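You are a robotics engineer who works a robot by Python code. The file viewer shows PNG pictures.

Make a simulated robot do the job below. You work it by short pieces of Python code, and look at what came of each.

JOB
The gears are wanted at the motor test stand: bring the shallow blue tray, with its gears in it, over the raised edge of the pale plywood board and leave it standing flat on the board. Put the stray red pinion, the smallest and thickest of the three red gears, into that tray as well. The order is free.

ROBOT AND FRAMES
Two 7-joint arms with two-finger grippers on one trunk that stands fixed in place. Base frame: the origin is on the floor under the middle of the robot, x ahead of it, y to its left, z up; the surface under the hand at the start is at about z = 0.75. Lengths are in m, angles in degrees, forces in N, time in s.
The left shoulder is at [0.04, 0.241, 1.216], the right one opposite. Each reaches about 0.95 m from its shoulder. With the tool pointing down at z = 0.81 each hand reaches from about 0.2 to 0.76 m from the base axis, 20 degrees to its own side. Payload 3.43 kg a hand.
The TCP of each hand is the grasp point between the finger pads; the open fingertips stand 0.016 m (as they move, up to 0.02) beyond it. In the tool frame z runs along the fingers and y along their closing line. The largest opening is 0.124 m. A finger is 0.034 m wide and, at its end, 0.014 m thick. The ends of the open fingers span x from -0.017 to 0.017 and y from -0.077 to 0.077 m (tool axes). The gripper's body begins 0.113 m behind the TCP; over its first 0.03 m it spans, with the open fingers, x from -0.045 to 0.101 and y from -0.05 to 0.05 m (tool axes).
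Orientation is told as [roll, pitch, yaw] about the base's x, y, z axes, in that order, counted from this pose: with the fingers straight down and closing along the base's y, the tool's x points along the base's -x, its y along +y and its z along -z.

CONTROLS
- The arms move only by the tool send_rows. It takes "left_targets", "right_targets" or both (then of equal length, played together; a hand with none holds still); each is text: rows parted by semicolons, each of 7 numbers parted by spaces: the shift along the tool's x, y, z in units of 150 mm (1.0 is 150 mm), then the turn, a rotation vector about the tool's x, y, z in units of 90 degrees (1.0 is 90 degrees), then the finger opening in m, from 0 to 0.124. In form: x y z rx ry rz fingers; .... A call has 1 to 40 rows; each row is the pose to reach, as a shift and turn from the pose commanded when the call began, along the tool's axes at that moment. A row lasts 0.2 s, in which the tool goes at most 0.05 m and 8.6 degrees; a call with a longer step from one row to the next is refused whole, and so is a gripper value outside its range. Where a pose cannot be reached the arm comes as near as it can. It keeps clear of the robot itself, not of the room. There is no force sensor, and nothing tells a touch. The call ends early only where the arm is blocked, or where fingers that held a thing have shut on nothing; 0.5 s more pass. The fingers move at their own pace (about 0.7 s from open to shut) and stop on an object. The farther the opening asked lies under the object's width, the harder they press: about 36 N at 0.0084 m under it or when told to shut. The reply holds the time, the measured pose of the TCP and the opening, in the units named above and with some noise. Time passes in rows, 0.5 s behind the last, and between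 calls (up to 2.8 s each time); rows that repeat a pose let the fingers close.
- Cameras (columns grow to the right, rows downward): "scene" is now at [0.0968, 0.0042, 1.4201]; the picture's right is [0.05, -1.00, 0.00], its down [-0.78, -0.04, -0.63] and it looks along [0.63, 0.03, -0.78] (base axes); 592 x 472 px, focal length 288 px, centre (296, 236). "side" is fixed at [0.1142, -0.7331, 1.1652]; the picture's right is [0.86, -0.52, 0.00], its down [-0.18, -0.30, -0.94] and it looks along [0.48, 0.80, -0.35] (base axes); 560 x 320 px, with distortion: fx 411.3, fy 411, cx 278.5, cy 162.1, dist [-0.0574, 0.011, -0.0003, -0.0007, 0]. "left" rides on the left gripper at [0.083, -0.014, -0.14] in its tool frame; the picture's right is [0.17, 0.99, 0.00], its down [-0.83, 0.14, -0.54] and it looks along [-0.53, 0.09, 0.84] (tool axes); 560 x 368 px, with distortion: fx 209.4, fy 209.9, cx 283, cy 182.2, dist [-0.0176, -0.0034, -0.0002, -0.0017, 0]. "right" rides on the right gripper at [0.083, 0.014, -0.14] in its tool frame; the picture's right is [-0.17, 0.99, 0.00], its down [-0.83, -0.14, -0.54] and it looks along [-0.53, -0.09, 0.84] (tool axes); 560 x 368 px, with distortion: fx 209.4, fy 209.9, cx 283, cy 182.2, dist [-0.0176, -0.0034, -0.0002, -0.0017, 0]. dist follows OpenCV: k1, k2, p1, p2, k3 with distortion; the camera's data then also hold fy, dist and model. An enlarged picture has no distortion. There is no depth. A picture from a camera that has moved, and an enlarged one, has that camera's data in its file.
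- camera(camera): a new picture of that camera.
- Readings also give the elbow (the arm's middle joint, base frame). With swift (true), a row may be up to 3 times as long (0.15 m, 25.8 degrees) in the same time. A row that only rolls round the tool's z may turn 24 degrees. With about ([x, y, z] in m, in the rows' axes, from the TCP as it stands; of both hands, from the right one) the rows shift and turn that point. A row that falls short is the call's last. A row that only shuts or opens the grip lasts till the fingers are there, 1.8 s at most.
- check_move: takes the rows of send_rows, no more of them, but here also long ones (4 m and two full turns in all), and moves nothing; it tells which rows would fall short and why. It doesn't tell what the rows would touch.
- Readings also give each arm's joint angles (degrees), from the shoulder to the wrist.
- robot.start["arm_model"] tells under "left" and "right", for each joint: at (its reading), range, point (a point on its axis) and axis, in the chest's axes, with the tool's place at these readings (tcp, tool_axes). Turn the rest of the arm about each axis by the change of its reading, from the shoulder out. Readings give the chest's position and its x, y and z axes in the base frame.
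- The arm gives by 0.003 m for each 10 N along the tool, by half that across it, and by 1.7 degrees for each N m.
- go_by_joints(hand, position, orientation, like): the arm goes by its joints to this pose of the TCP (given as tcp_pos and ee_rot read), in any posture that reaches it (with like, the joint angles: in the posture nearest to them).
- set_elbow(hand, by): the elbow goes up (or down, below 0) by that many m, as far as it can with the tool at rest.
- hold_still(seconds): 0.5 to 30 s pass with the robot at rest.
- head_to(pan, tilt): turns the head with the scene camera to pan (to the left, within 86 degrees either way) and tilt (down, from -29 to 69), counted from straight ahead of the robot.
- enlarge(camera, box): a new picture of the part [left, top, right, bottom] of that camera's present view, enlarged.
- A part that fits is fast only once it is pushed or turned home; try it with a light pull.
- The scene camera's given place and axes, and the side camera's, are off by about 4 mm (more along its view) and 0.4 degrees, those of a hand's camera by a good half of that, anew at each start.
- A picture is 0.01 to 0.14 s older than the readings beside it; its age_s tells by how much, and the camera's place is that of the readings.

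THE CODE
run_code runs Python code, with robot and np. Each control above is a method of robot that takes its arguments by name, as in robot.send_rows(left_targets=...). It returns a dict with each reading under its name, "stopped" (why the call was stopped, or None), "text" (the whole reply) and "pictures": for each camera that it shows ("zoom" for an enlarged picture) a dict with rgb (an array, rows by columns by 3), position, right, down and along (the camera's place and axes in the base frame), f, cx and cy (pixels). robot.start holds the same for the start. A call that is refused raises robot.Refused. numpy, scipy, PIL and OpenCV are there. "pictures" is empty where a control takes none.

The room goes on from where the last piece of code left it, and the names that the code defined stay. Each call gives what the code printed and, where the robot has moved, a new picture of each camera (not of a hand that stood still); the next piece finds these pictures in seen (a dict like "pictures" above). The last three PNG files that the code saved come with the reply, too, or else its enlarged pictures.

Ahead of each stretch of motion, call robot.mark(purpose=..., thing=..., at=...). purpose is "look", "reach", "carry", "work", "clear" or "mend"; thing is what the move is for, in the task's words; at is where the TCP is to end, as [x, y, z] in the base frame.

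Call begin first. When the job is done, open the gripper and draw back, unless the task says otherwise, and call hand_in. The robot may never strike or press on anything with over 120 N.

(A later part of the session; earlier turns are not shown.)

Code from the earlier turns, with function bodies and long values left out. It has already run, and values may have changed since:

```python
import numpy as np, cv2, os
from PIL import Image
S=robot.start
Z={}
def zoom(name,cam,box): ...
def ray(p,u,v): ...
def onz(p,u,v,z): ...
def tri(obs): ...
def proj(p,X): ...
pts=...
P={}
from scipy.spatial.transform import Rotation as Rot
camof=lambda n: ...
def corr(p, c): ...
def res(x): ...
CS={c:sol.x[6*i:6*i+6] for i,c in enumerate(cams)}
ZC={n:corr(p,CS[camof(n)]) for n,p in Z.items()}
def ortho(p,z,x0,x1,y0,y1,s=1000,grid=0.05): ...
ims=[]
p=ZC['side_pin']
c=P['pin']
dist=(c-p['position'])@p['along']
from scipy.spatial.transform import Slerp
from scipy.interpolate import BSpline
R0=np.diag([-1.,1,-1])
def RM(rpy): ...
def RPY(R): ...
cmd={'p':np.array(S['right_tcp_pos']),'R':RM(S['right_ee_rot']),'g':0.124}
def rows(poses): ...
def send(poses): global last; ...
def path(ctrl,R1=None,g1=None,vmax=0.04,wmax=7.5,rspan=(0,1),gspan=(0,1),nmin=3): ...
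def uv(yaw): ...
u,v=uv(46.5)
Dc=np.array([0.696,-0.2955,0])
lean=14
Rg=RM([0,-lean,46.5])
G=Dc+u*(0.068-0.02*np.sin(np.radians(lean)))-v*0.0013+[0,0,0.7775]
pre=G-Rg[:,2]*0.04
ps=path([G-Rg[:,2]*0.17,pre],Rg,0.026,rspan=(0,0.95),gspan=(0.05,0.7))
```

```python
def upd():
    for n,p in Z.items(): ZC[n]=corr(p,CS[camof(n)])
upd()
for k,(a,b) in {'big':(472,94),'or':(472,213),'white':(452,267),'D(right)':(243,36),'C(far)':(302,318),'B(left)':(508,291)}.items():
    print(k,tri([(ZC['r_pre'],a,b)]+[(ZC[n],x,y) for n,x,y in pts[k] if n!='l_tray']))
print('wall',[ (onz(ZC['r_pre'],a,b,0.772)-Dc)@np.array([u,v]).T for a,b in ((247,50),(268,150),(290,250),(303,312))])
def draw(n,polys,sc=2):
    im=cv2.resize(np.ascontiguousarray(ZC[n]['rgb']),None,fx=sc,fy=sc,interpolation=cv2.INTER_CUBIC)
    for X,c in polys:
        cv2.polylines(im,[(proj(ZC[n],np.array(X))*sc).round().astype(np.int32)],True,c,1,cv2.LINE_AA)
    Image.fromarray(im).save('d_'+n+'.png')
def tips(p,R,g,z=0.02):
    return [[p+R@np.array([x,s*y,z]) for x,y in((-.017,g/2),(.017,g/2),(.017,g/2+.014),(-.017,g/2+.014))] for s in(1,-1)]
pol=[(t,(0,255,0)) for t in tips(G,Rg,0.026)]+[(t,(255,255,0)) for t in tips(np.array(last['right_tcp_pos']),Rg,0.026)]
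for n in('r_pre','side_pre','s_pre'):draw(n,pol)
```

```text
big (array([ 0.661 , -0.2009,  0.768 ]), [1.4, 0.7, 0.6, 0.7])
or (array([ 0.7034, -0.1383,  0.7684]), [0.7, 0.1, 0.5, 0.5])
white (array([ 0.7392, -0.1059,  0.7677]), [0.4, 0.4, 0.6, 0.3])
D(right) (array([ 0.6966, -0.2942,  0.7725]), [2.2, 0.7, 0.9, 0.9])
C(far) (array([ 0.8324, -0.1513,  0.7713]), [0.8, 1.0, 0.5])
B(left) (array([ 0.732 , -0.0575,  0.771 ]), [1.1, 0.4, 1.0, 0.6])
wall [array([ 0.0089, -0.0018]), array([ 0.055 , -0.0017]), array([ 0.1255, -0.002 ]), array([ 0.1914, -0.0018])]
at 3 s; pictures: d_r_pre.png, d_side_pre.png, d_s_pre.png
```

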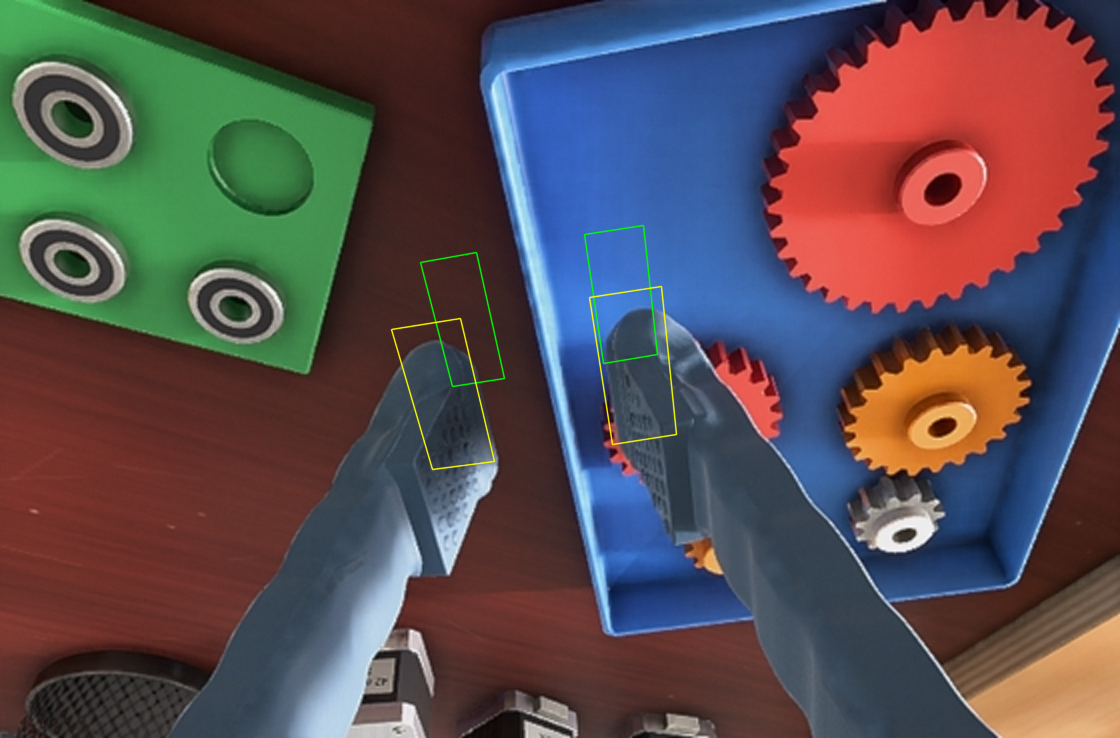

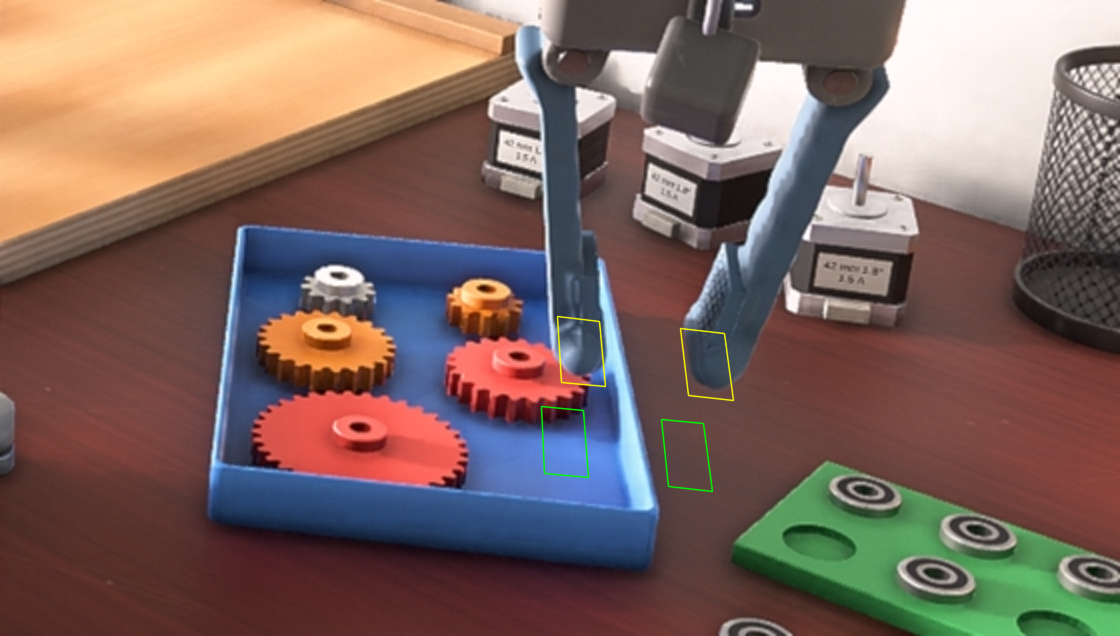

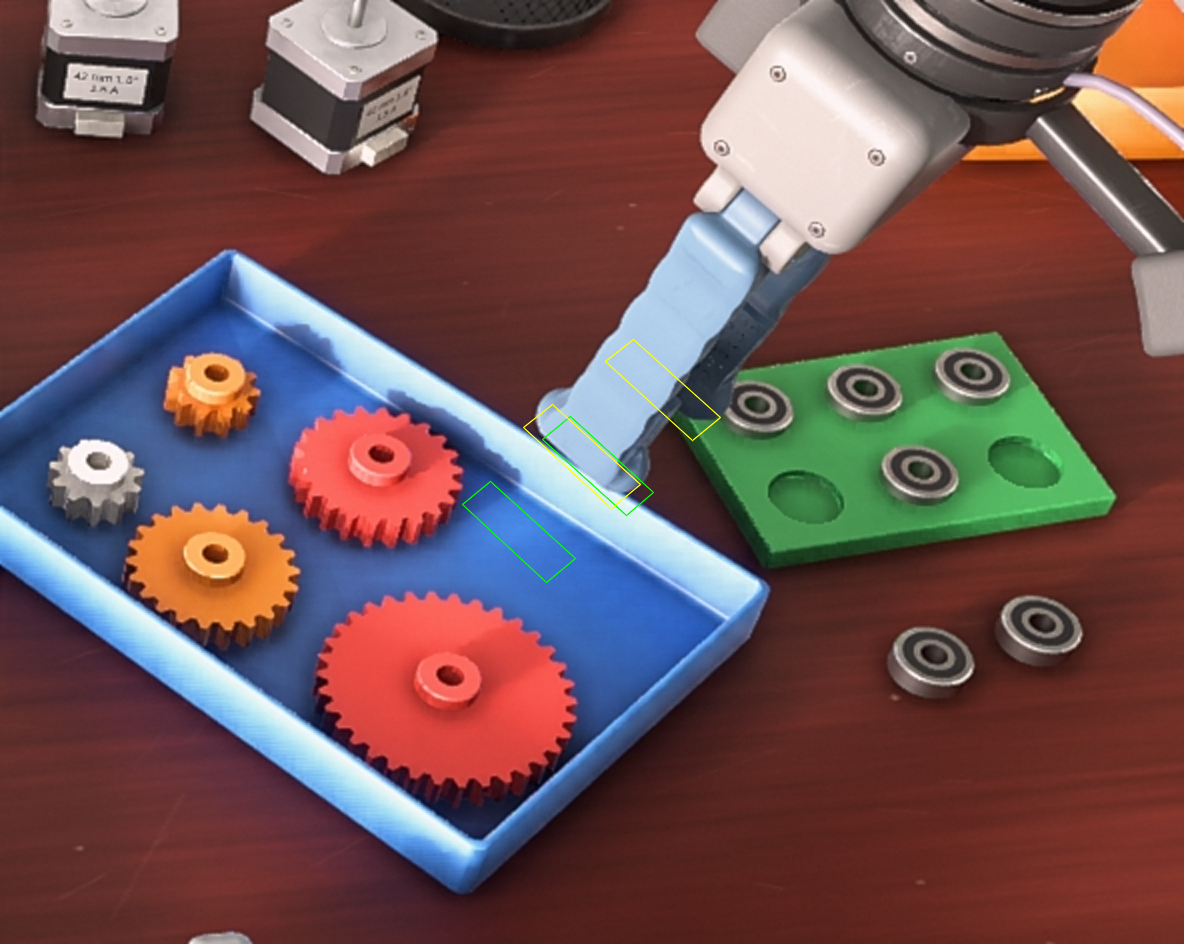

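```python
zoom('r_pad','right',[230,135,340,220])
zoom('side_pad','side',[395,178,450,222])
upd()
```

```text
r_pad (369, 560, 3) {'position': array([ 0.6425, -0.3272,  0.9318]), 'right': array([-0.6047,  0.7955,  0.0392]), 'down': array([0.5662, 0.3947, 0.7236]), 'along': array([ 0.5601,  0.4597, -0.689 ]), 'f': 908.6, 'cx': 270.8, 'cy': 204.7, 'age_s': 0.044}
side_pad (318, 560, 3) {'position': array([ 0.1142, -0.7331,  1.1652]), 'right': array([ 0.8564, -0.5163,  0.    ]), 'down': array([-0.1797, -0.298 , -0.9375]), 'along': array([ 0.4841,  0.8029, -0.3479]), 'f': 2930.4, 'cx': -755.7, 'cy': -114.0, 'age_s': 0.028}
at 3 s; pictures: 029_zoom.png, 030_zoom.png
```

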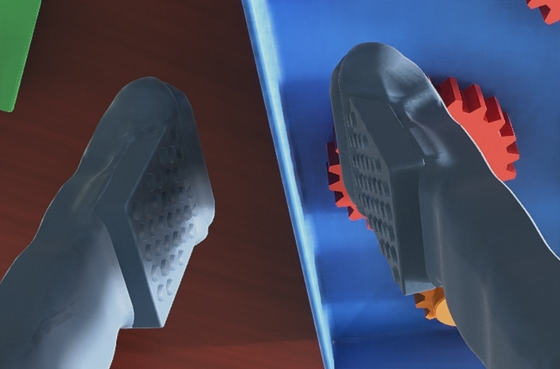

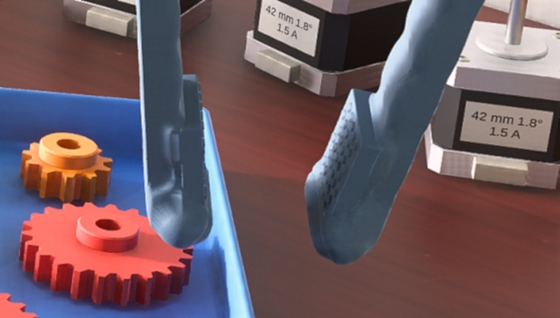

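```python
pt=np.array(last['right_tcp_pos']);Rt=RM(last['right_ee_rot'])
def toolx(n,a,b,x,pt=pt,Rt=Rt):
    o,d=ray(ZC[n],a,b);o=Rt.T@(o-pt);d=Rt.T@d;return o+d*(x-o[0])/d[0]
for w in (0.010,0.011,0.012):
    print(w)
    for q in (((168,125),(126,208),(163,327)),((349,96),(390,168),(404,295))):
        a,b,c=toolx('r_pad',*q[0],w),toolx('r_pad',*q[1],w),toolx('r_pad',*q[2],-w)
        print(a,b,c,np.degrees(np.arctan2(b[1]-a[1],a[2]-b[2])))
p0=np.array(S['right_tcp_pos']);Rs0=RM(S['right_ee_rot'])
a,b,c=[toolx('r_tip',*q,w,p0,Rs0) for q,w in(((213,104),.011),((222,209),.011),((214,362),-.011))]
print(a,b,c,np.degrees(np.arctan2(b[1]-a[1],a[2]-b[2])))
```

```text
0.01
[ 0.01   -0.0144  0.0046] [ 0.01   -0.0184 -0.0213] [-0.01   -0.0168 -0.026 ] -8.843184747223198
[0.01   0.0177 0.0053] [ 0.01    0.0219 -0.0207] [-0.01    0.0216 -0.0259] 9.230192858066145
0.011
[ 0.011  -0.0139  0.0026] [ 0.011  -0.0179 -0.0229] [-0.011  -0.0172 -0.0248] -8.843184747223193
[0.011  0.0176 0.0032] [ 0.011   0.0218 -0.0224] [-0.011   0.0216 -0.0247] 9.23019285806615
0.012
[ 0.012  -0.0135  0.0006] [ 0.012  -0.0174 -0.0246] [-0.012  -0.0175 -0.0235] -8.843184747223209
[0.012  0.0176 0.0012] [ 0.012   0.0217 -0.024 ] [-0.012   0.0217 -0.0234] 9.230192858066149
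[0.011  0.0625 0.0031] [ 0.011   0.0551 -0.0229] [-0.011   0.0555 -0.0217] -15.740872281655989
at 3 s; pictures: none, as the robot has not moved
```

```python
zoom('r_wall','right',[255,30,465,160]);upd()
a,f=ortho(ZC['r_wall'],0.772,0.58,0.74,-0.32,-0.16,5000,0.02)
W=Dc-v*0.045+u*0.0012
cv2.line(a,f(*(Dc+u*0.0012)[:2]),f(*(Dc+u*0.0012-v*0.137)[:2]),(255,255,0),1)
Rg=RM([-15,0,136.5]);G=W-u*0.004+[0,0,0.775]
print(Rg,G)
for t in tips(G,Rg,0.014,0.016): cv2.polylines(a,[np.array([f(*x[:2]) for x in t])],True,(0,255,0),1)
b,f=ortho(ZC['r_wall'],0.7625,0.58,0.74,-0.32,-0.16,5000,0.02)
for t in tips(G,Rg,0.014,0.016): cv2.polylines(b,[np.array([f(*x[:2]) for x in t])],True,(0,255,0),1)
Image.fromarray(np.hstack([a,b])).save('o3.png')
u2,v2=uv(10);T=np.array([0.70,0.095,0.792])-u2*0.104+v2*0.0235;RT=RM([-15,0,100])
print(T,robot.check_move(right_targets=rows([(G+[0,0,0.03],Rg,0.014),(G,Rg,0.014),(G+[0,0,0.06],Rg,0.0),(T+[0,0,0.045],RT,0.0),(T,RT,0.0)]))['text'])
```

```text
r_wall (369, 560, 3) {'position': array([ 0.6425, -0.3272,  0.9318]), 'right': array([-0.6047,  0.7955,  0.0392]), 'down': array([0.5662, 0.3947, 0.7236]), 'along': array([ 0.5601,  0.4597, -0.689 ]), 'f': 540.7, 'cx': 72.4, 'cy': 415.8, 'age_s': 0.044}
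[[ 0.7254 -0.6649  0.1782]
 [-0.6884 -0.7007  0.1877]
 [-0.     -0.2588 -0.9659]] [ 0.6614 -0.2666  0.775 ]
[0.6017 0.0538 0.792 ] every row is in reach
at 3 s; pictures: scene, side, o3.png
```

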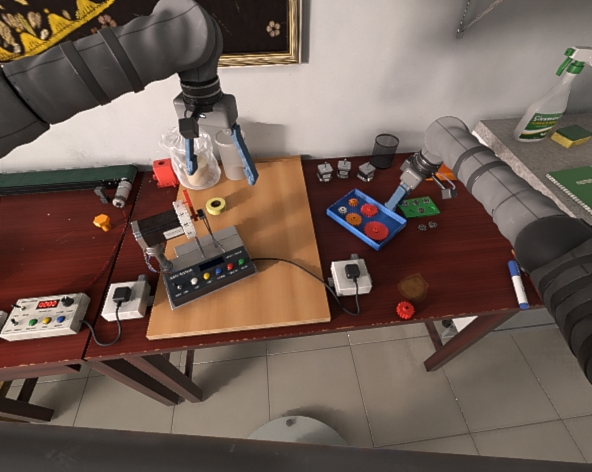

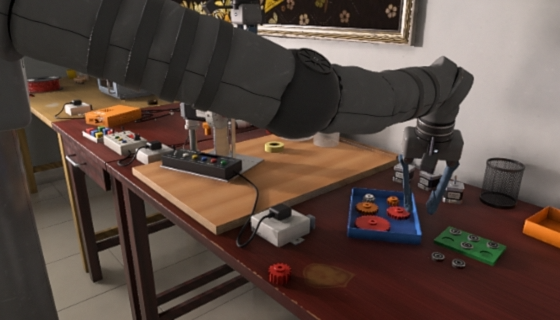

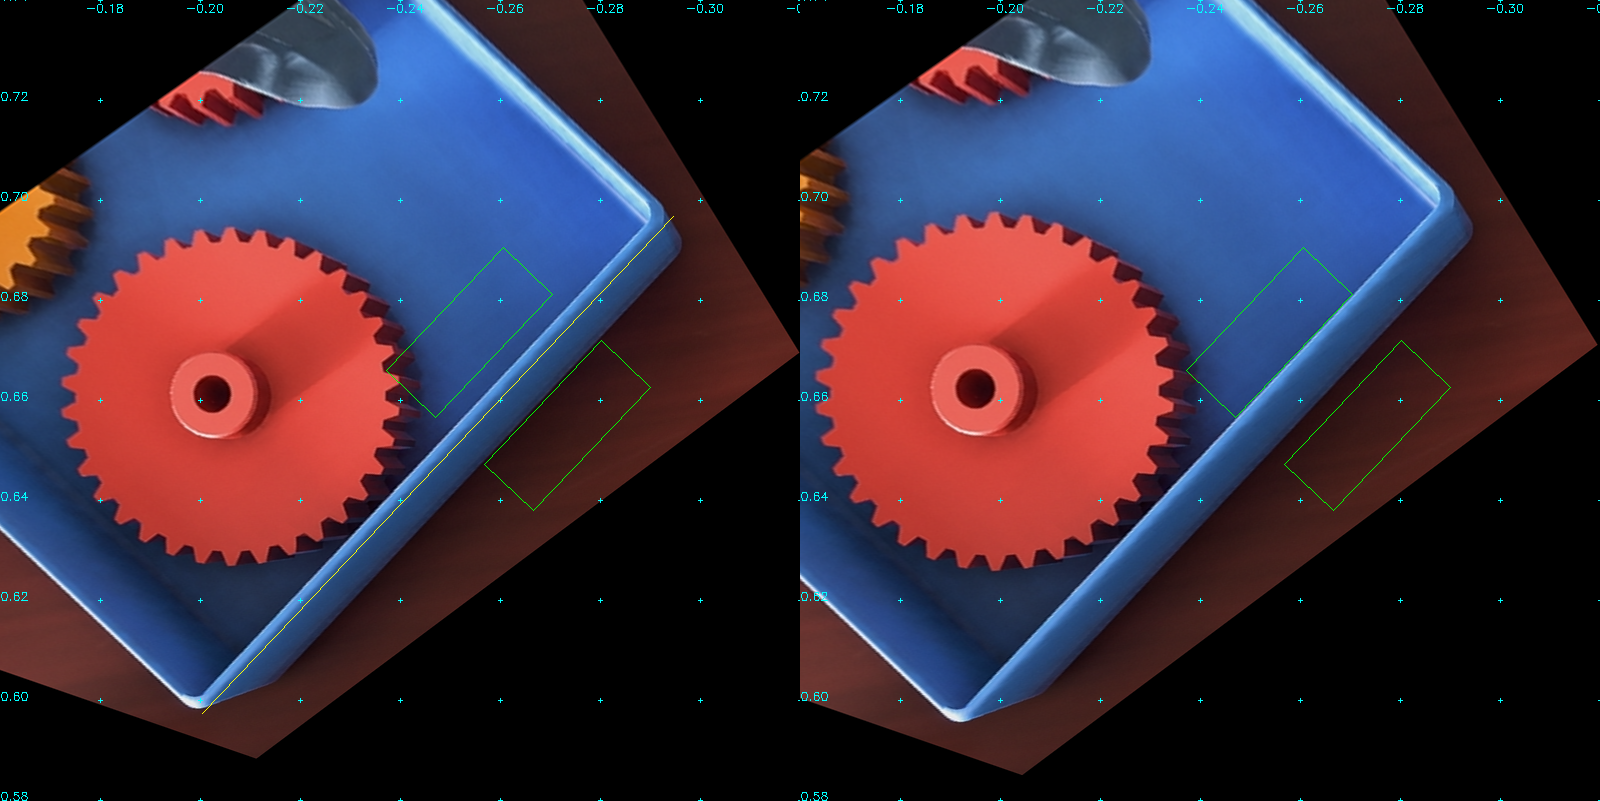

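```python
W=Dc-v*0.044+u*0.0016;G=W-u*0.004+[0,0,0.775]
ps=path([G+[0.01,0,0.05],G+[0,0,0.028]],Rg,0.014,wmax=8.3)
print(len(ps),robot.check_move(right_targets=rows(ps))['text'])
robot.mark(purpose='reach',thing='shallow blue tray',at=G.tolist())
send(ps)
zoom('r_pre','right',[200,70,380,220])
zoom('side_pre','side',[345,175,445,255])
zoom('s_pre','scene',[350,190,430,260]);upd()
pol=[(t,(0,255,0)) for t in tips(G,Rg,0.014)]+[(t,(255,255,0)) for t in tips(np.array(last['right_tcp_pos']),Rg,0.014)]+[([W+v*0.044+[0,0,0.772],W-v*0.09+[0,0,0.772]],(255,0,255))]
for n in('r_pre','side_pre','s_pre'):draw(n,pol)
```

```text
18 every row is in reach
time: 7.2
left_tcp_pos: [0.5802, 0.191, 1.0257]
left_ee_rot: [0.0, 0.0, -9.8]
left_opening: 0.1239
left_joint angles: [91.0, 36.2, -82.7, 88.5, 132.1, -121.1, 84.2]
left_elbow: [0.3566, 0.4331, 1.2249]
right_tcp_pos: [0.664, -0.2667, 0.8026]
right_ee_rot: [-15.1, 0.0, 136.4]
right_opening: 0.0154
right_joint angles: [54.0, 34.8, -53.4, 69.7, 91.6, -93.1, -84.1]
right_elbow: [0.3088, -0.4311, 1.0473]
right joints allow a turn about the tool's z of: [250.0, -80.0]
chest position: [-0.0004, -0.0005, 1.2156]
chest axes: [[1.0, 0.0, 0.0], [0.0, 1.0, 0.0], [0.0, 0.0, 1.0]]
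head pan, tilt: [3.1, 50.9]
stopped None err mm [ 1.5685  0.2533 -0.4   ]
r_pre (369, 560, 3) {'position': array([ 0.6885, -0.3603,  0.9345]), 'right': array([-0.7765, -0.5755, -0.2564]), 'down': array([-0.6055,  0.569 ,  0.5564]), 'along': array([-0.1743,  0.5873, -0.7904]), 'f': 511.2, 'cx': 261.8, 'cy': 276.3, 'age_s': 0.039}
side_pre (318, 560, 3) {'position': array([ 0.1142, -0.7331,  1.1652]), 'right': array([ 0.8564, -0.5163,  0.    ]), 'down': array([-0.1797, -0.298 , -0.9375]), 'along': array([ 0.4841,  0.8029, -0.3479]), 'f': 1610.1, 'cx': -180.8, 'cy': -50.8, 'age_s': 0.023}
s_pre (472, 592, 3) {'position': array([0.0967, 0.0042, 1.4201]), 'right': array([ 0.0543, -0.9985,  0.    ]), 'down': array([-0.7751, -0.0421, -0.6305]), 'along': array([ 0.6295,  0.0342, -0.7762]), 'f': 1942.4, 'cx': -337.8, 'cy': 310.2, 'age_s': 0.055}
at 7 s; pictures: scene, right, side, d_r_pre.png, d_side_pre.png, d_s_pre.png
```

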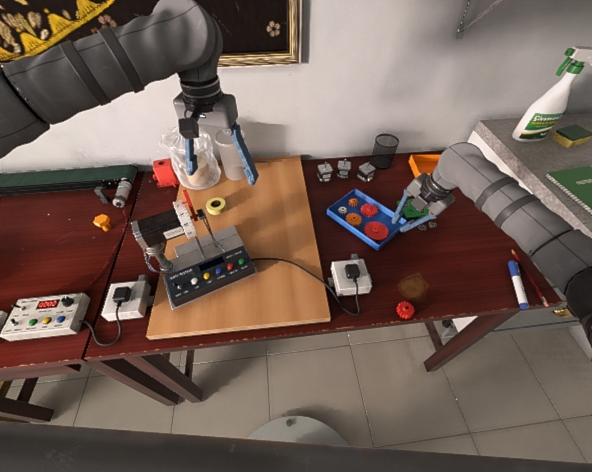

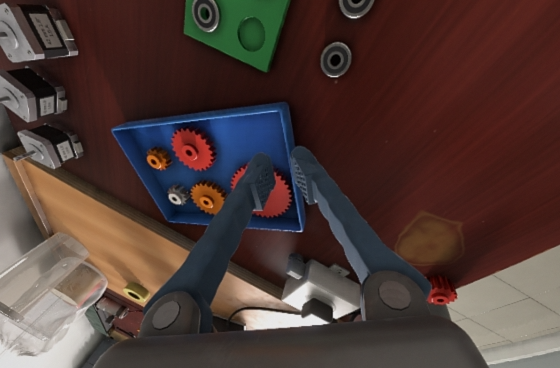

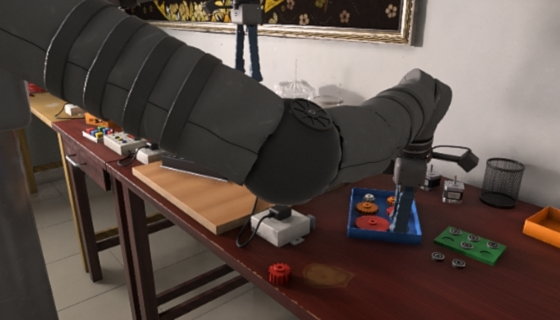

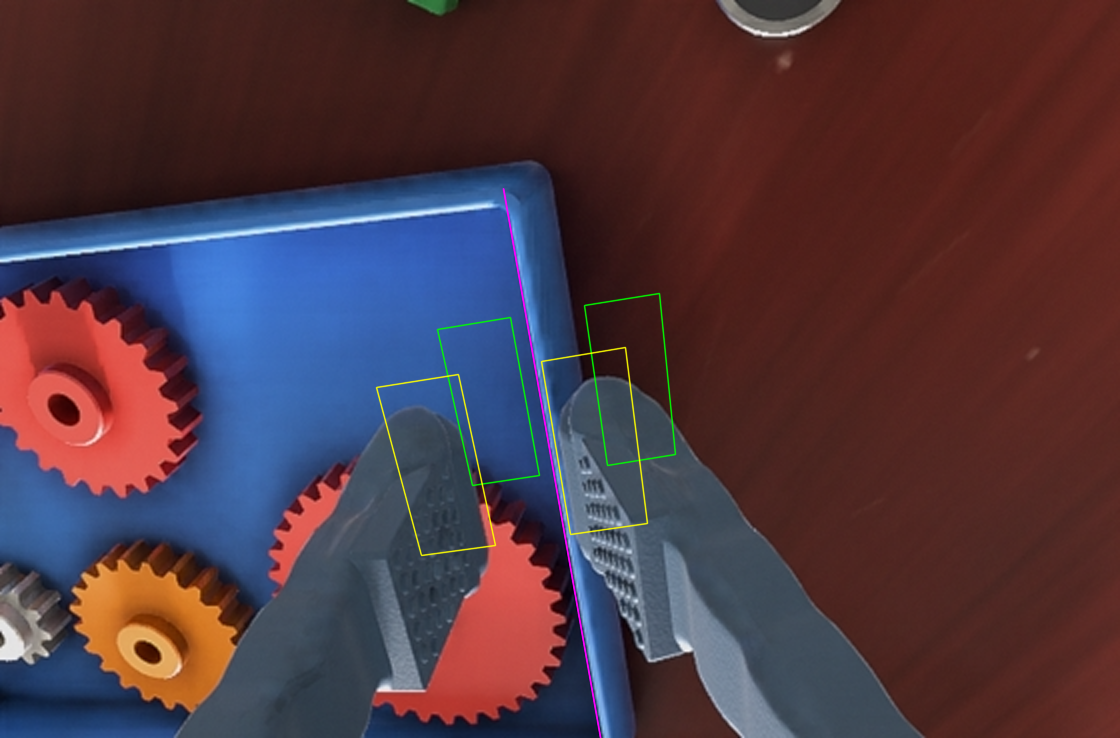

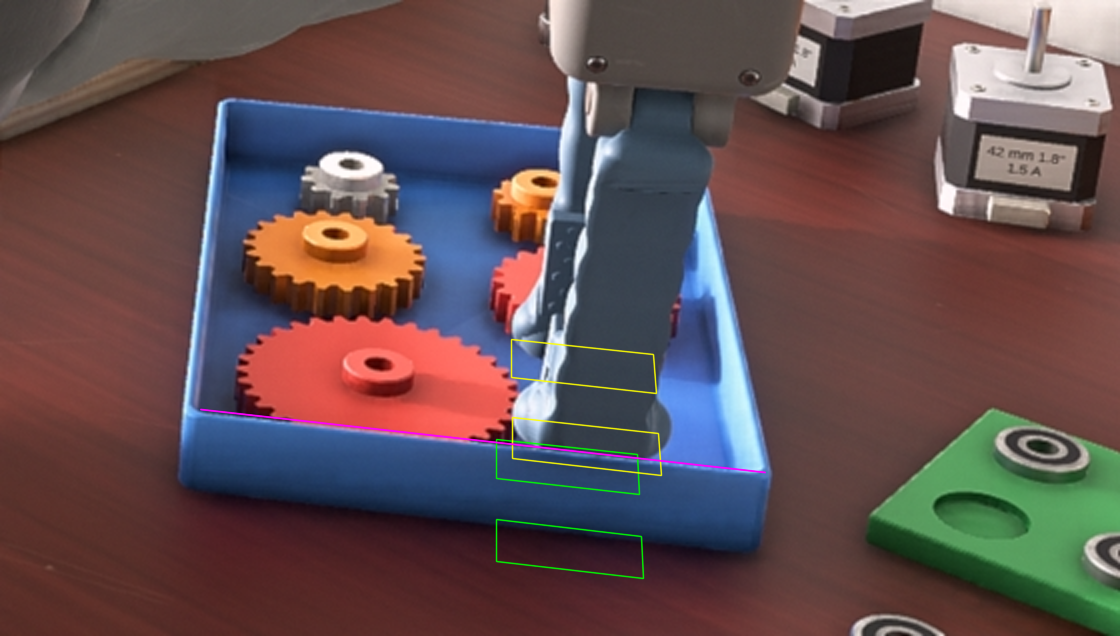

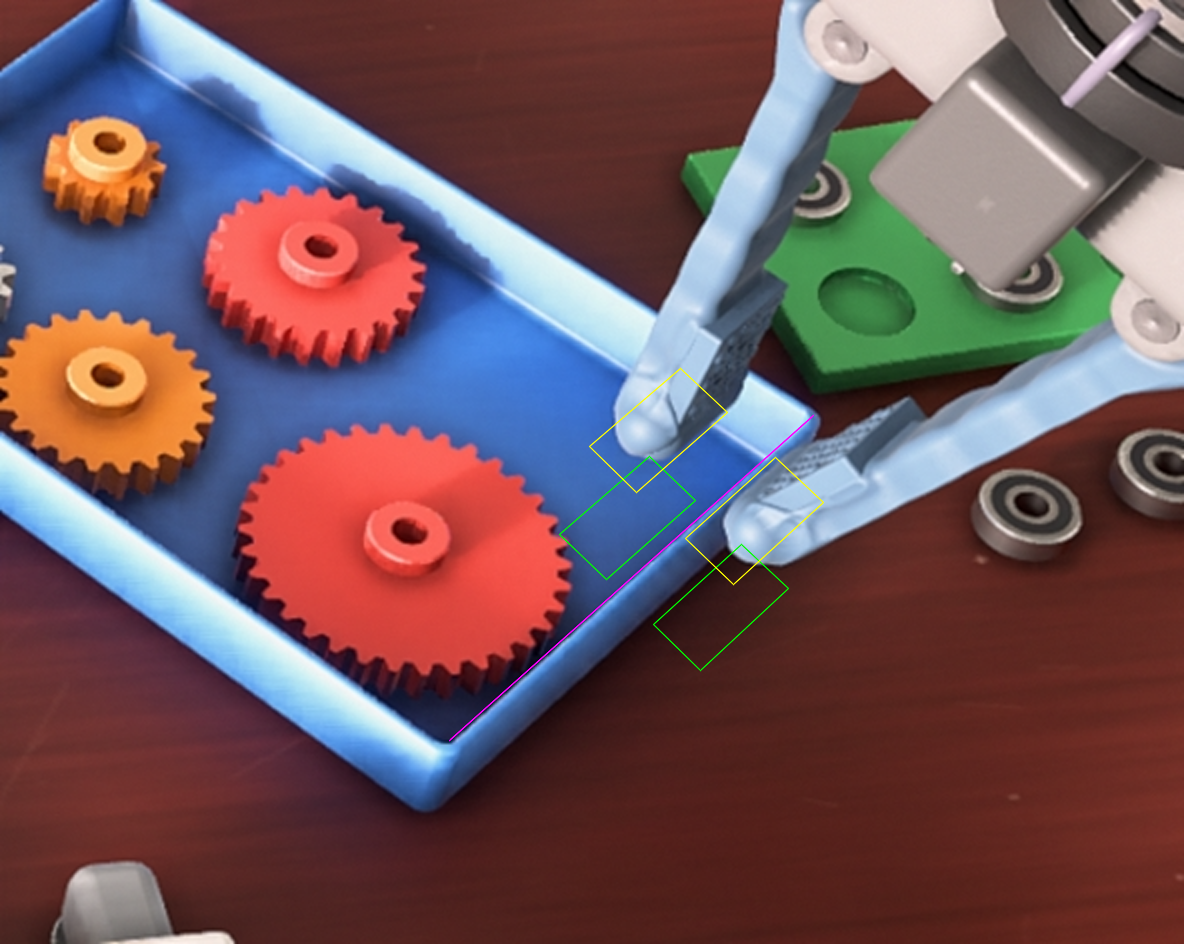

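```python
G1=G+[-0.0015,-0.0005,0]
robot.mark(purpose='reach',thing='shallow blue tray',at=G1.tolist())
ps=path([G1],nmin=5)+[(G1+[0,0,-0.0005],Rg,0.0)]
send(ps)
zoom('r_g','right',[110,80,380,260])
zoom('side_g','side',[335,170,445,255])
zoom('s_g','scene',[315,175,430,260]);upd()
```

```text
time: 9.2
left_tcp_pos: [0.5803, 0.191, 1.0256]
left_ee_rot: [0.0, 0.0, -9.8]
left_opening: 0.1239
left_joint angles: [91.0, 36.2, -82.7, 88.5, 132.1, -121.1, 84.2]
left_elbow: [0.3566, 0.4331, 1.2249]
right_tcp_pos: [0.6619, -0.2661, 0.7738]
right_ee_rot: [-15.0, -0.1, 136.4]
right_opening: 0.0035
right_joint angles: [52.1, 33.6, -53.4, 67.1, 89.1, -89.6, -87.2]
right_elbow: [0.3045, -0.4229, 1.0334]
right joints allow a turn about the tool's z of: [260.0, -80.0]
chest position: [-0.0004, -0.0005, 1.2156]
chest axes: [[1.0, 0.0, 0.0], [0.0, 1.0, 0.0], [0.0, 0.0, 1.0]]
head pan, tilt: [3.1, 50.9]
stopped None err mm [ 0.9685  1.3533 -0.7   ]
r_g (369, 560, 3) {'position': array([ 0.6867, -0.3601,  0.9057]), 'right': array([-0.7766, -0.5761, -0.2547]), 'down': array([-0.6047,  0.5688,  0.5574]), 'along': array([-0.1763,  0.587 , -0.7902]), 'f': 423.6, 'cx': 358.2, 'cy': 209.5, 'age_s': 0.047}
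side_g (318, 560, 3) {'position': array([ 0.1142, -0.7331,  1.1652]), 'right': array([ 0.8564, -0.5163,  0.    ]), 'down': array([-0.1797, -0.298 , -0.9375]), 'along': array([ 0.4841,  0.8029, -0.3479]), 'f': 1516.9, 'cx': -135.6, 'cy': -29.5, 'age_s': 0.032}
s_g (472, 592, 3) {'position': array([0.0968, 0.0042, 1.4201]), 'right': array([ 0.0543, -0.9985,  0.    ]), 'down': array([-0.7751, -0.0422, -0.6304]), 'along': array([ 0.6295,  0.0342, -0.7762]), 'f': 1482.9, 'cx': -97.8, 'cy': 331.2, 'age_s': 0.03}
at 9 s; pictures: scene, right, side, 041_zoom.png, 042_zoom.png, 043_zoom.png
```

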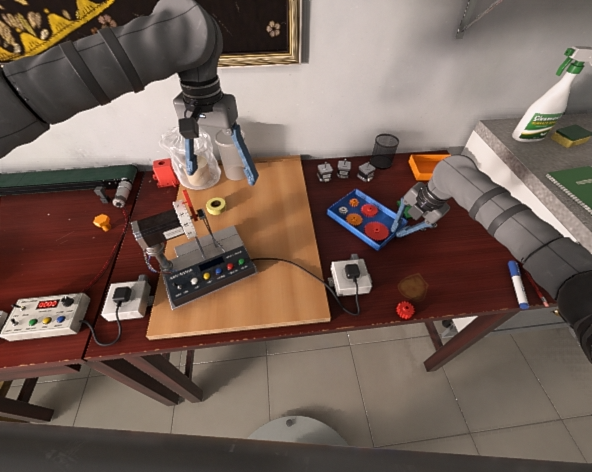

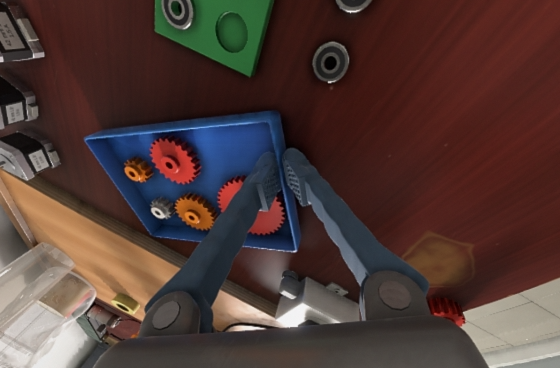

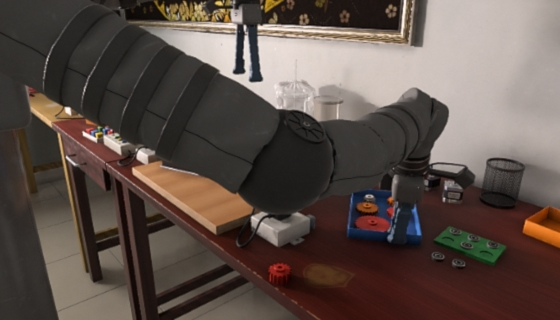

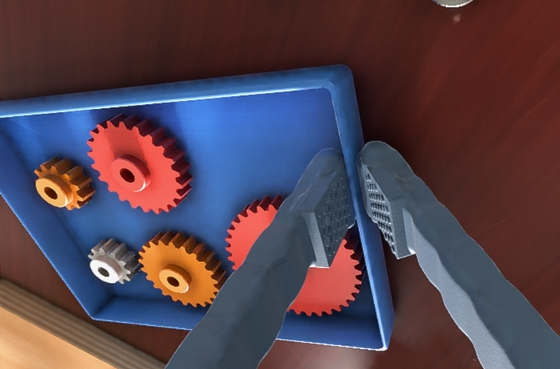

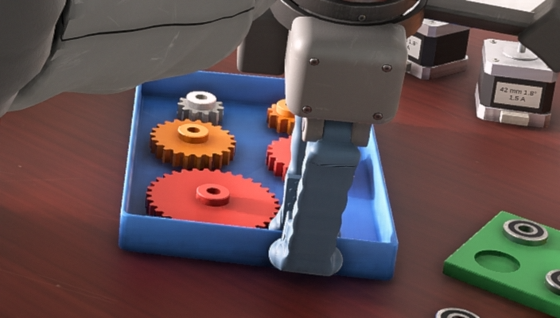

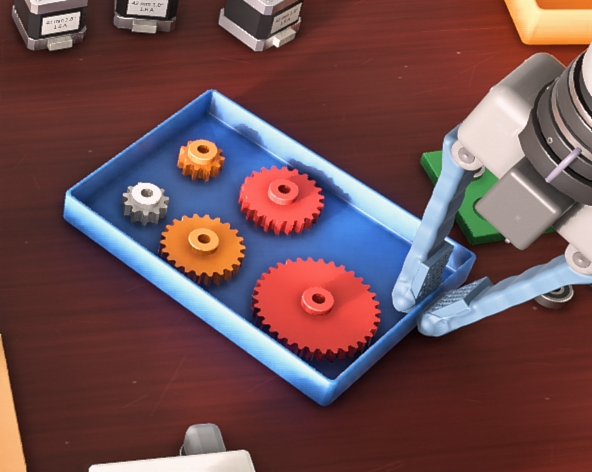

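```python
Gc=cmd['p'].copy();Gm=np.array(last['right_tcp_pos'])
robot.mark(purpose='carry',thing='shallow blue tray',at=T.tolist())
send(path([Gc+[0,0,0.045]],nmin=7))
zoom('r_l','right',[70,80,340,260])
zoom('side_l','side',[335,160,445,255])
zoom('s_l','scene',[315,170,430,260]);upd()
```

```text
time: 11.2
left_tcp_pos: [0.5803, 0.191, 1.0257]
left_ee_rot: [0.0, 0.0, -9.8]
left_opening: 0.1239
left_joint angles: [91.0, 36.2, -82.7, 88.5, 132.1, -121.1, 84.2]
left_elbow: [0.3566, 0.4331, 1.2249]
right_tcp_pos: [0.6628, -0.2672, 0.8181]
right_ee_rot: [-15.1, -0.1, 136.4]
right_opening: 0.0
right_joint angles: [54.8, 35.6, -53.2, 71.6, 93.1, -95.1, -82.3]
right_elbow: [0.3054, -0.4329, 1.0479]
right joints allow a turn about the tool's z of: [250.0, -90.0]
chest position: [-0.0004, -0.0005, 1.2156]
chest axes: [[1.0, 0.0, 0.0], [0.0, 1.0, 0.0], [0.0, 0.0, 1.0]]
head pan, tilt: [3.1, 50.9]
stopped in row 7 (right hand): the held thing left the tool; the commanded pose is now the measured one
stopped stopped in row 7 (right hand): the held thing left the tool; the commanded pose is now the measured one err mm [ 1.8685  0.2533 -1.4   ]
r_l (369, 560, 3) {'position': array([ 0.6875, -0.3599,  0.9487]), 'right': array([-0.7764, -0.5748, -0.2585]), 'down': array([-0.6058,  0.5673,  0.5578]), 'along': array([-0.174 ,  0.5898, -0.7886]), 'f': 419.7, 'cx': 440.9, 'cy': 209.6, 'age_s': 0.033}
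side_l (318, 560, 3) {'position': array([ 0.1142, -0.7331,  1.1652]), 'right': array([ 0.8564, -0.5163,  0.    ]), 'down': array([-0.1797, -0.298 , -0.9375]), 'along': array([ 0.4841,  0.8029, -0.3479]), 'f': 1358.4, 'cx': -92.2, 'cy': 6.9, 'age_s': 0.051}
s_l (472, 592, 3) {'position': array([0.0968, 0.0042, 1.4201]), 'right': array([ 0.0543, -0.9985,  0.    ]), 'down': array([-0.7751, -0.0421, -0.6304]), 'along': array([ 0.6295,  0.0342, -0.7762]), 'f': 1482.9, 'cx': -97.8, 'cy': 344.1, 'age_s': 0.049}
at 11 s; pictures: scene, right, side, 046_zoom.png, 047_zoom.png, 048_zoom.png
```

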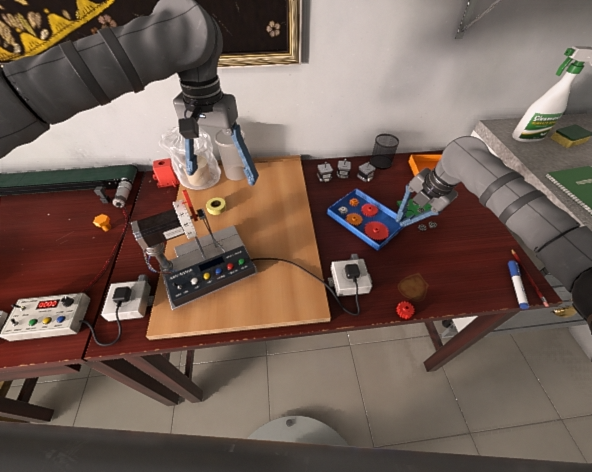

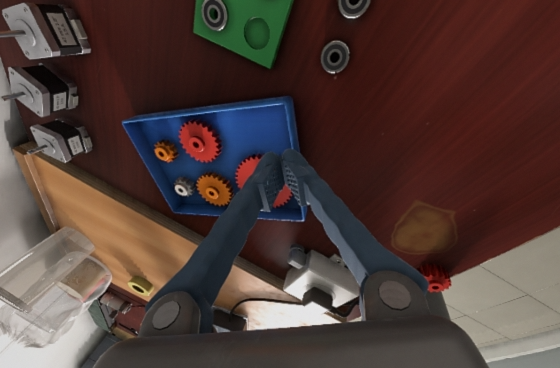

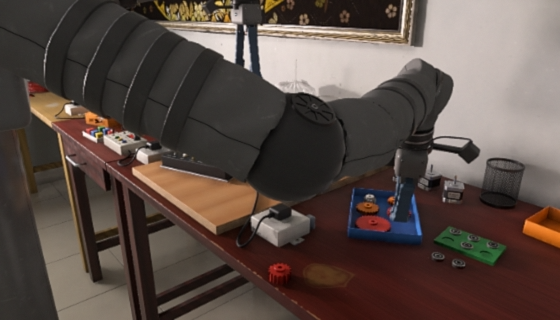

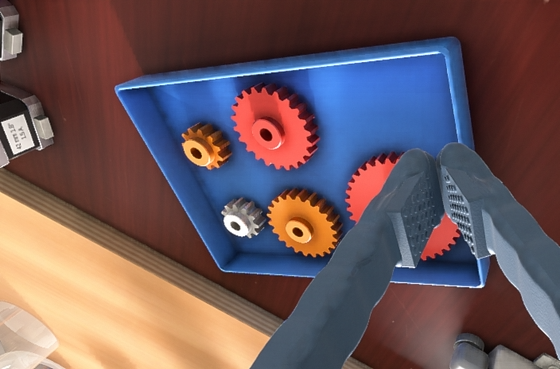

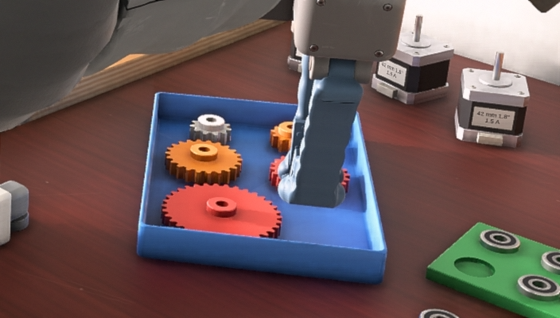

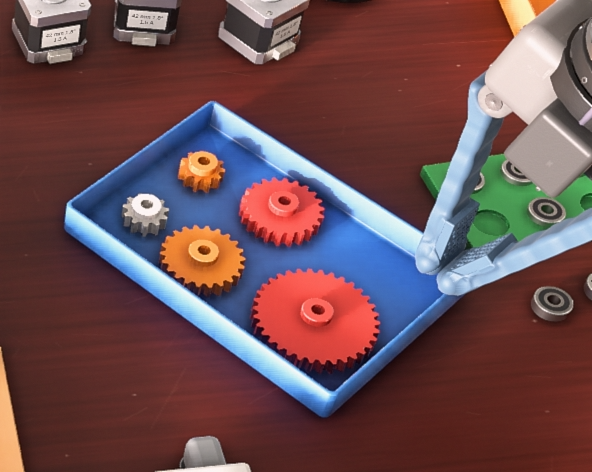

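```python
cmd.update(p=np.array(last['right_tcp_pos']),R=RM(last['right_ee_rot']),g=0.0)
print(sorted(os.listdir('.')))
ims=[ortho(ZC[n],0.768,0.58,0.85,-0.31,-0.04,2000,0.02)[0] for n in('s_tray','s_g','s_l')]
Image.fromarray(np.hstack(ims)).save('c1.png')
gs=[ortho(ZC[n],0.768,0.58,0.85,-0.31,-0.04,4000,None) for n in('s_tray','s_g','s_l')]
f=gs[0][1]
for k in ('A(near)','B(left)','C(far)','big','med','or','white','so'):
    x,y=f(*P[k][:2]);out=[]
    for j in(1,2):
        a=cv2.cvtColor(gs[0][0],cv2.COLOR_RGB2GRAY)[y-35:y+35,x-35:x+35];b=cv2.cvtColor(gs[j][0],cv2.COLOR_RGB2GRAY)[y-55:y+55,x-55:x+55]
        m=cv2.matchTemplate(b,a,cv2.TM_CCOEFF_NORMED);l=cv2.minMaxLoc(m)
        out.append((-(l[3][1]-20)/4,-(l[3][0]-20)/4,round(l[1],2)))
    print(k,out)
zoom('r_shut','right',[245,135,325,220]);zoom('s_shut','scene',[390,195,425,230]);upd()
Image.fromarray(Z['r_shut']['rgb']).save('c2.png');Image.fromarray(Z['s_shut']['rgb']).save('c3.png')
```

```text
['.link', '.mark', '.new', '.shown', 'd_r_pre.png', 'd_s_pre.png', 'd_side_pre.png', 'now.json', 'o1.png', 'o2.png', 'o3.png', 'pics', 'printed.txt']
A(near) [(-1.0, -1.0, 1.0), (0.0, -1.0, 1.0)]
B(left) [(-0.5, -1.5, 1.0), (0.75, -2.0, 0.99)]
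C(far) [(-0.75, -1.75, 0.99), (0.25, -2.5, 0.99)]
big [(-1.0, -1.0, 0.98), (0.5, -1.0, 0.98)]
med [(-0.5, -0.75, 0.98), (0.75, -1.25, 0.99)]
or [(-1.0, -1.75, 0.98), (0.5, -1.75, 0.98)]
white [(-0.75, -1.75, 0.98), (0.75, -1.75, 0.98)]
so [(-0.25, -1.0, 0.98), (1.0, -1.25, 0.97)]
r_shut (369, 560, 3) {'position': array([ 0.6875, -0.3599,  0.9487]), 'right': array([-0.7764, -0.5748, -0.2585]), 'down': array([-0.6058,  0.5673,  0.5578]), 'along': array([-0.174 ,  0.5898, -0.7886]), 'f': 909.6, 'cx': 271.0, 'cy': 204.9, 'age_s': 0.033}
s_shut (472, 592, 3) {'position': array([0.0968, 0.0042, 1.4201]), 'right': array([ 0.0543, -0.9985,  0.    ]), 'down': array([-0.7751, -0.0421, -0.6304]), 'along': array([ 0.6295,  0.0342, -0.7762]), 'f': 3884.8, 'cx': -1207.7, 'cy': 552.9, 'age_s': 0.049}
at 11 s; pictures: c1.png, c2.png, c3.png
```

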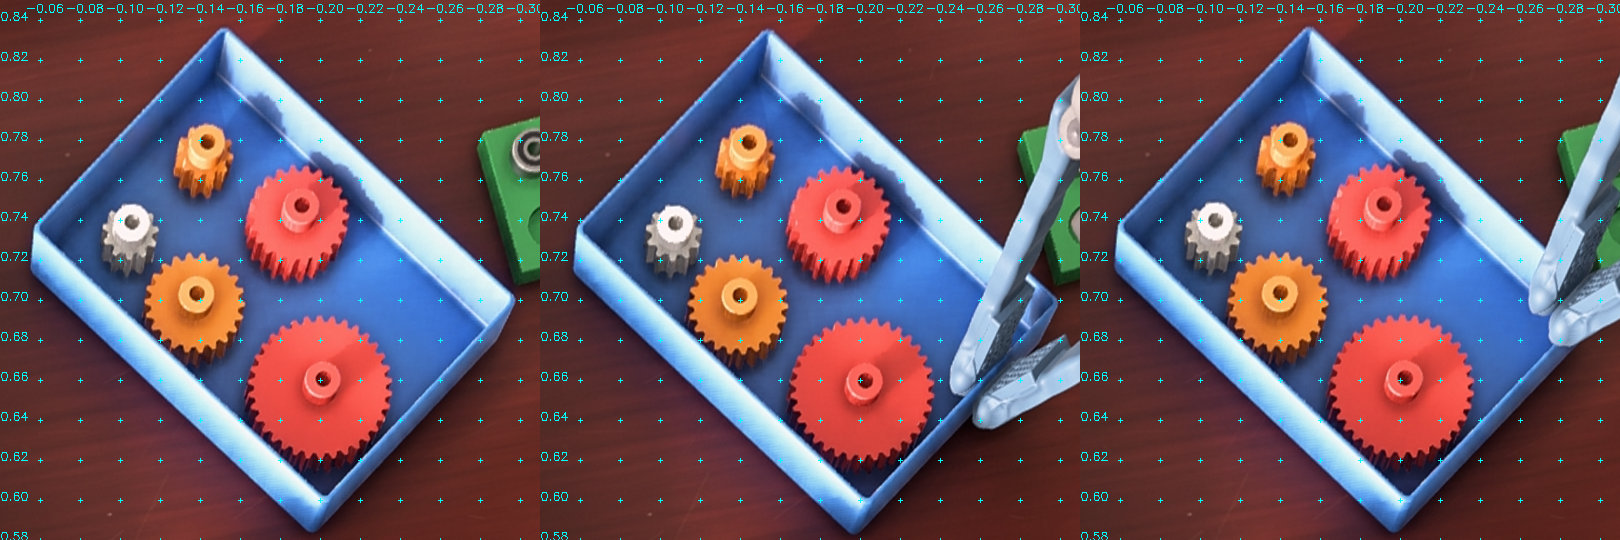

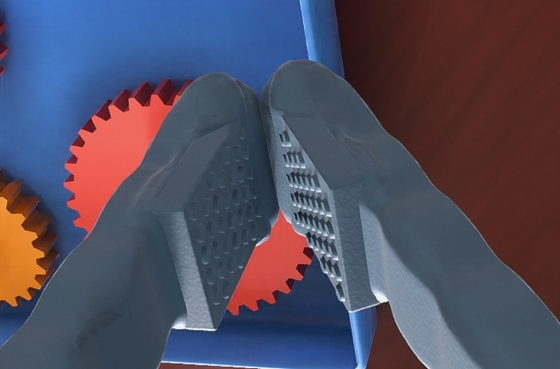

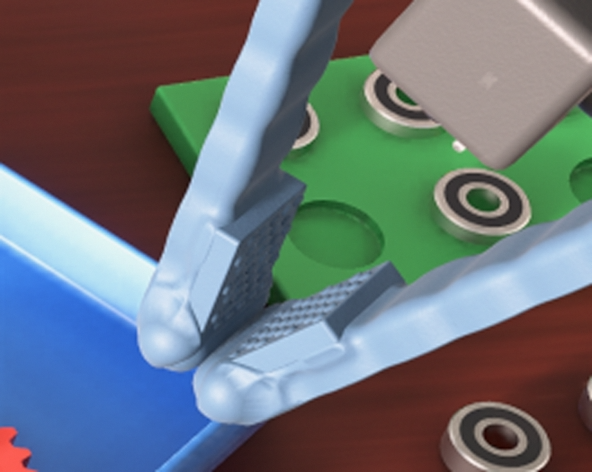

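```python
G2=np.array([0.6615,-0.2670,0.7742])
robot.mark(purpose='mend',thing='shallow blue tray',at=G2.tolist())
ps=path([G2],Rg,0.016,nmin=9,gspan=(0,0.001))
ps=[(cmd['p'].copy(),cmd['R'],0.016)]+path([G2],Rg,0.016,nmin=6,gspan=(0,0.001))
ps+=[(ps[-1][0],ps[-1][1],0.0)]*3
send(ps)
zoom('r_g2','right',[245,135,325,220])
zoom('side_g2','side',[335,170,445,255])
zoom('s_g2','scene',[375,210,415,250]);upd()
```

```text
time: 14.5
left_tcp_pos: [0.5803, 0.191, 1.0257]
left_ee_rot: [0.0, 0.0, -9.8]
left_opening: 0.1239
left_joint angles: [91.0, 36.2, -82.7, 88.5, 132.1, -121.1, 84.2]
left_elbow: [0.3566, 0.4331, 1.2249]
right_tcp_pos: [0.6607, -0.2678, 0.7751]
right_ee_rot: [-15.0, 0.0, 136.3]
right_opening: 0.0036
right_joint angles: [51.9, 33.8, -53.3, 67.6, 89.2, -89.9, -86.7]
right_elbow: [0.3007, -0.4264, 1.0322]
right joints allow a turn about the tool's z of: [260.0, -80.0]
chest position: [-0.0004, -0.0005, 1.2156]
chest axes: [[1.0, 0.0, 0.0], [0.0, 1.0, 0.0], [0.0, 0.0, 1.0]]
head pan, tilt: [3.1, 50.9]
stopped None err mm [-0.8 -0.8  0.9]
r_g2 (369, 560, 3) {'position': array([ 0.6856, -0.3597,  0.905 ]), 'right': array([-0.7781, -0.5747, -0.2534]), 'down': array([-0.6025,  0.569 ,  0.5596]), 'along': array([-0.1775,  0.5881, -0.7891]), 'f': 909.6, 'cx': 271.0, 'cy': 204.9, 'age_s': 0.037}
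side_g2 (318, 560, 3) {'position': array([ 0.1142, -0.7331,  1.1652]), 'right': array([ 0.8564, -0.5163,  0.    ]), 'down': array([-0.1797, -0.298 , -0.9375]), 'along': array([ 0.4841,  0.8029, -0.3479]), 'f': 1516.9, 'cx': -135.6, 'cy': -29.5, 'age_s': 0.054}
s_g2 (472, 592, 3) {'position': array([0.0968, 0.0042, 1.4201]), 'right': array([ 0.0543, -0.9985,  0.    ]), 'down': array([-0.7751, -0.0421, -0.6304]), 'along': array([ 0.6295,  0.0342, -0.7762]), 'f': 3399.2, 'cx': -872.2, 'cy': 306.8, 'age_s': 0.053}
at 15 s; pictures: scene, right, side, 053_zoom.png, 054_zoom.png, 055_zoom.png
```

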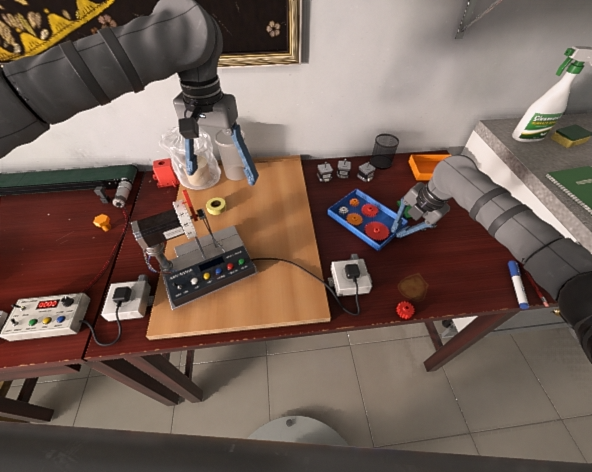

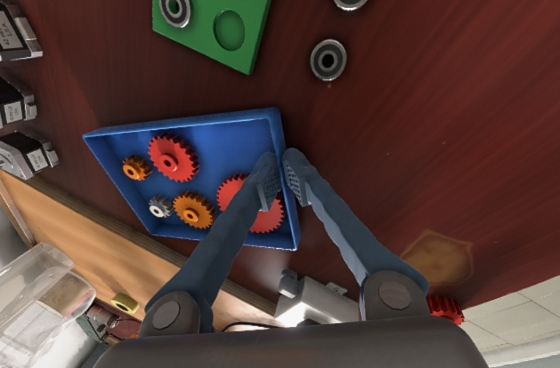

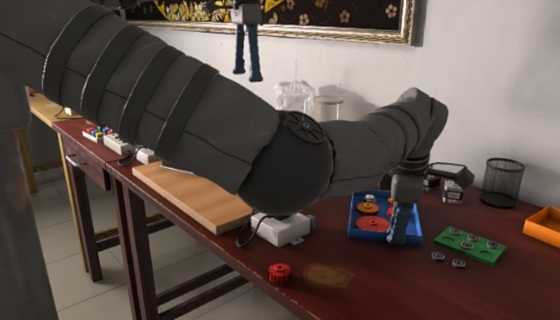

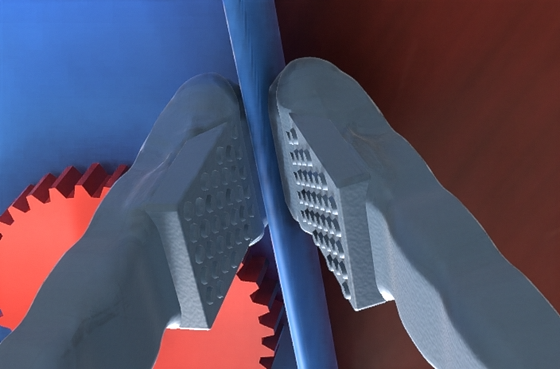

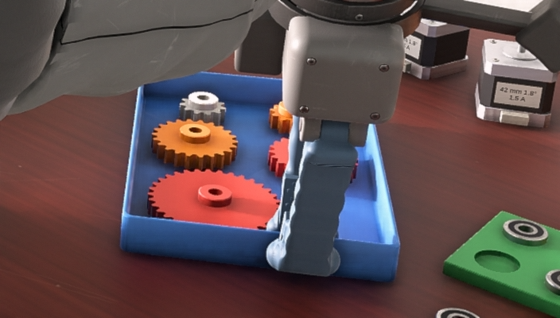

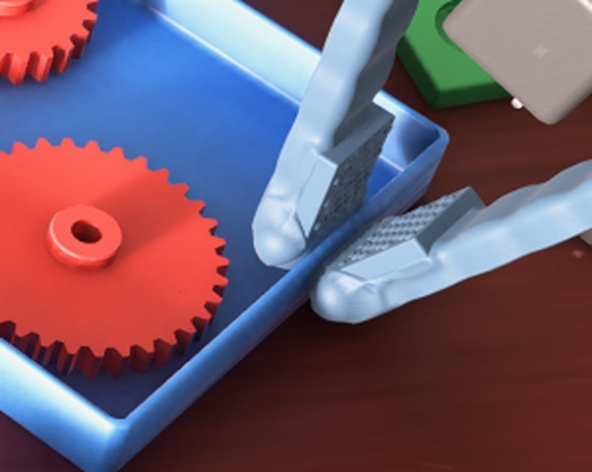

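```python
def snap(tag):
    zoom('r_'+tag,'right',[70,80,340,270]);zoom('side_'+tag,'side',[335,160,445,255]);zoom('s_'+tag,'scene',[315,170,430,260]);upd()
import io,contextlib
with contextlib.redirect_stdout(io.StringIO()): snap('a')
Gc=cmd['p'].copy();Gm=np.array(last['right_tcp_pos'])
robot.mark(purpose='carry',thing='shallow blue tray',at=T.tolist())
send(path([Gc+[0,0,0.010]],nmin=4))
with contextlib.redirect_stdout(io.StringIO()): snap('b')
for c in('r','side','s'): Image.fromarray(np.hstack([Z[c+'_a']['rgb'],Z[c+'_b']['rgb']])).save('ab_%s.png'%c)
```

```text
time: 15.8
left_tcp_pos: [0.5803, 0.191, 1.0256]
left_ee_rot: [0.0, 0.0, -9.8]
left_opening: 0.1239
left_joint angles: [91.0, 36.2, -82.7, 88.5, 132.1, -121.1, 84.2]
left_elbow: [0.3566, 0.4331, 1.2249]
right_tcp_pos: [0.6606, -0.2671, 0.7844]
right_ee_rot: [-14.9, 0.1, 136.4]
right_opening: 0.0036
right_joint angles: [52.6, 34.1, -53.3, 68.4, 89.9, -91.2, -85.8]
right_elbow: [0.3021, -0.4285, 1.0393]
right joints allow a turn about the tool's z of: [250.0, -80.0]
chest position: [-0.0003, -0.0005, 1.2156]
chest axes: [[1.0, 0.0, -0.0001], [0.0, 1.0, 0.0], [0.0001, 0.0, 1.0]]
head pan, tilt: [3.1, 50.9]
stopped None err mm [-0.9 -0.1  0.2]
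at 16 s; pictures: scene, right, side, ab_r.png, ab_side.png, ab_s.png
```

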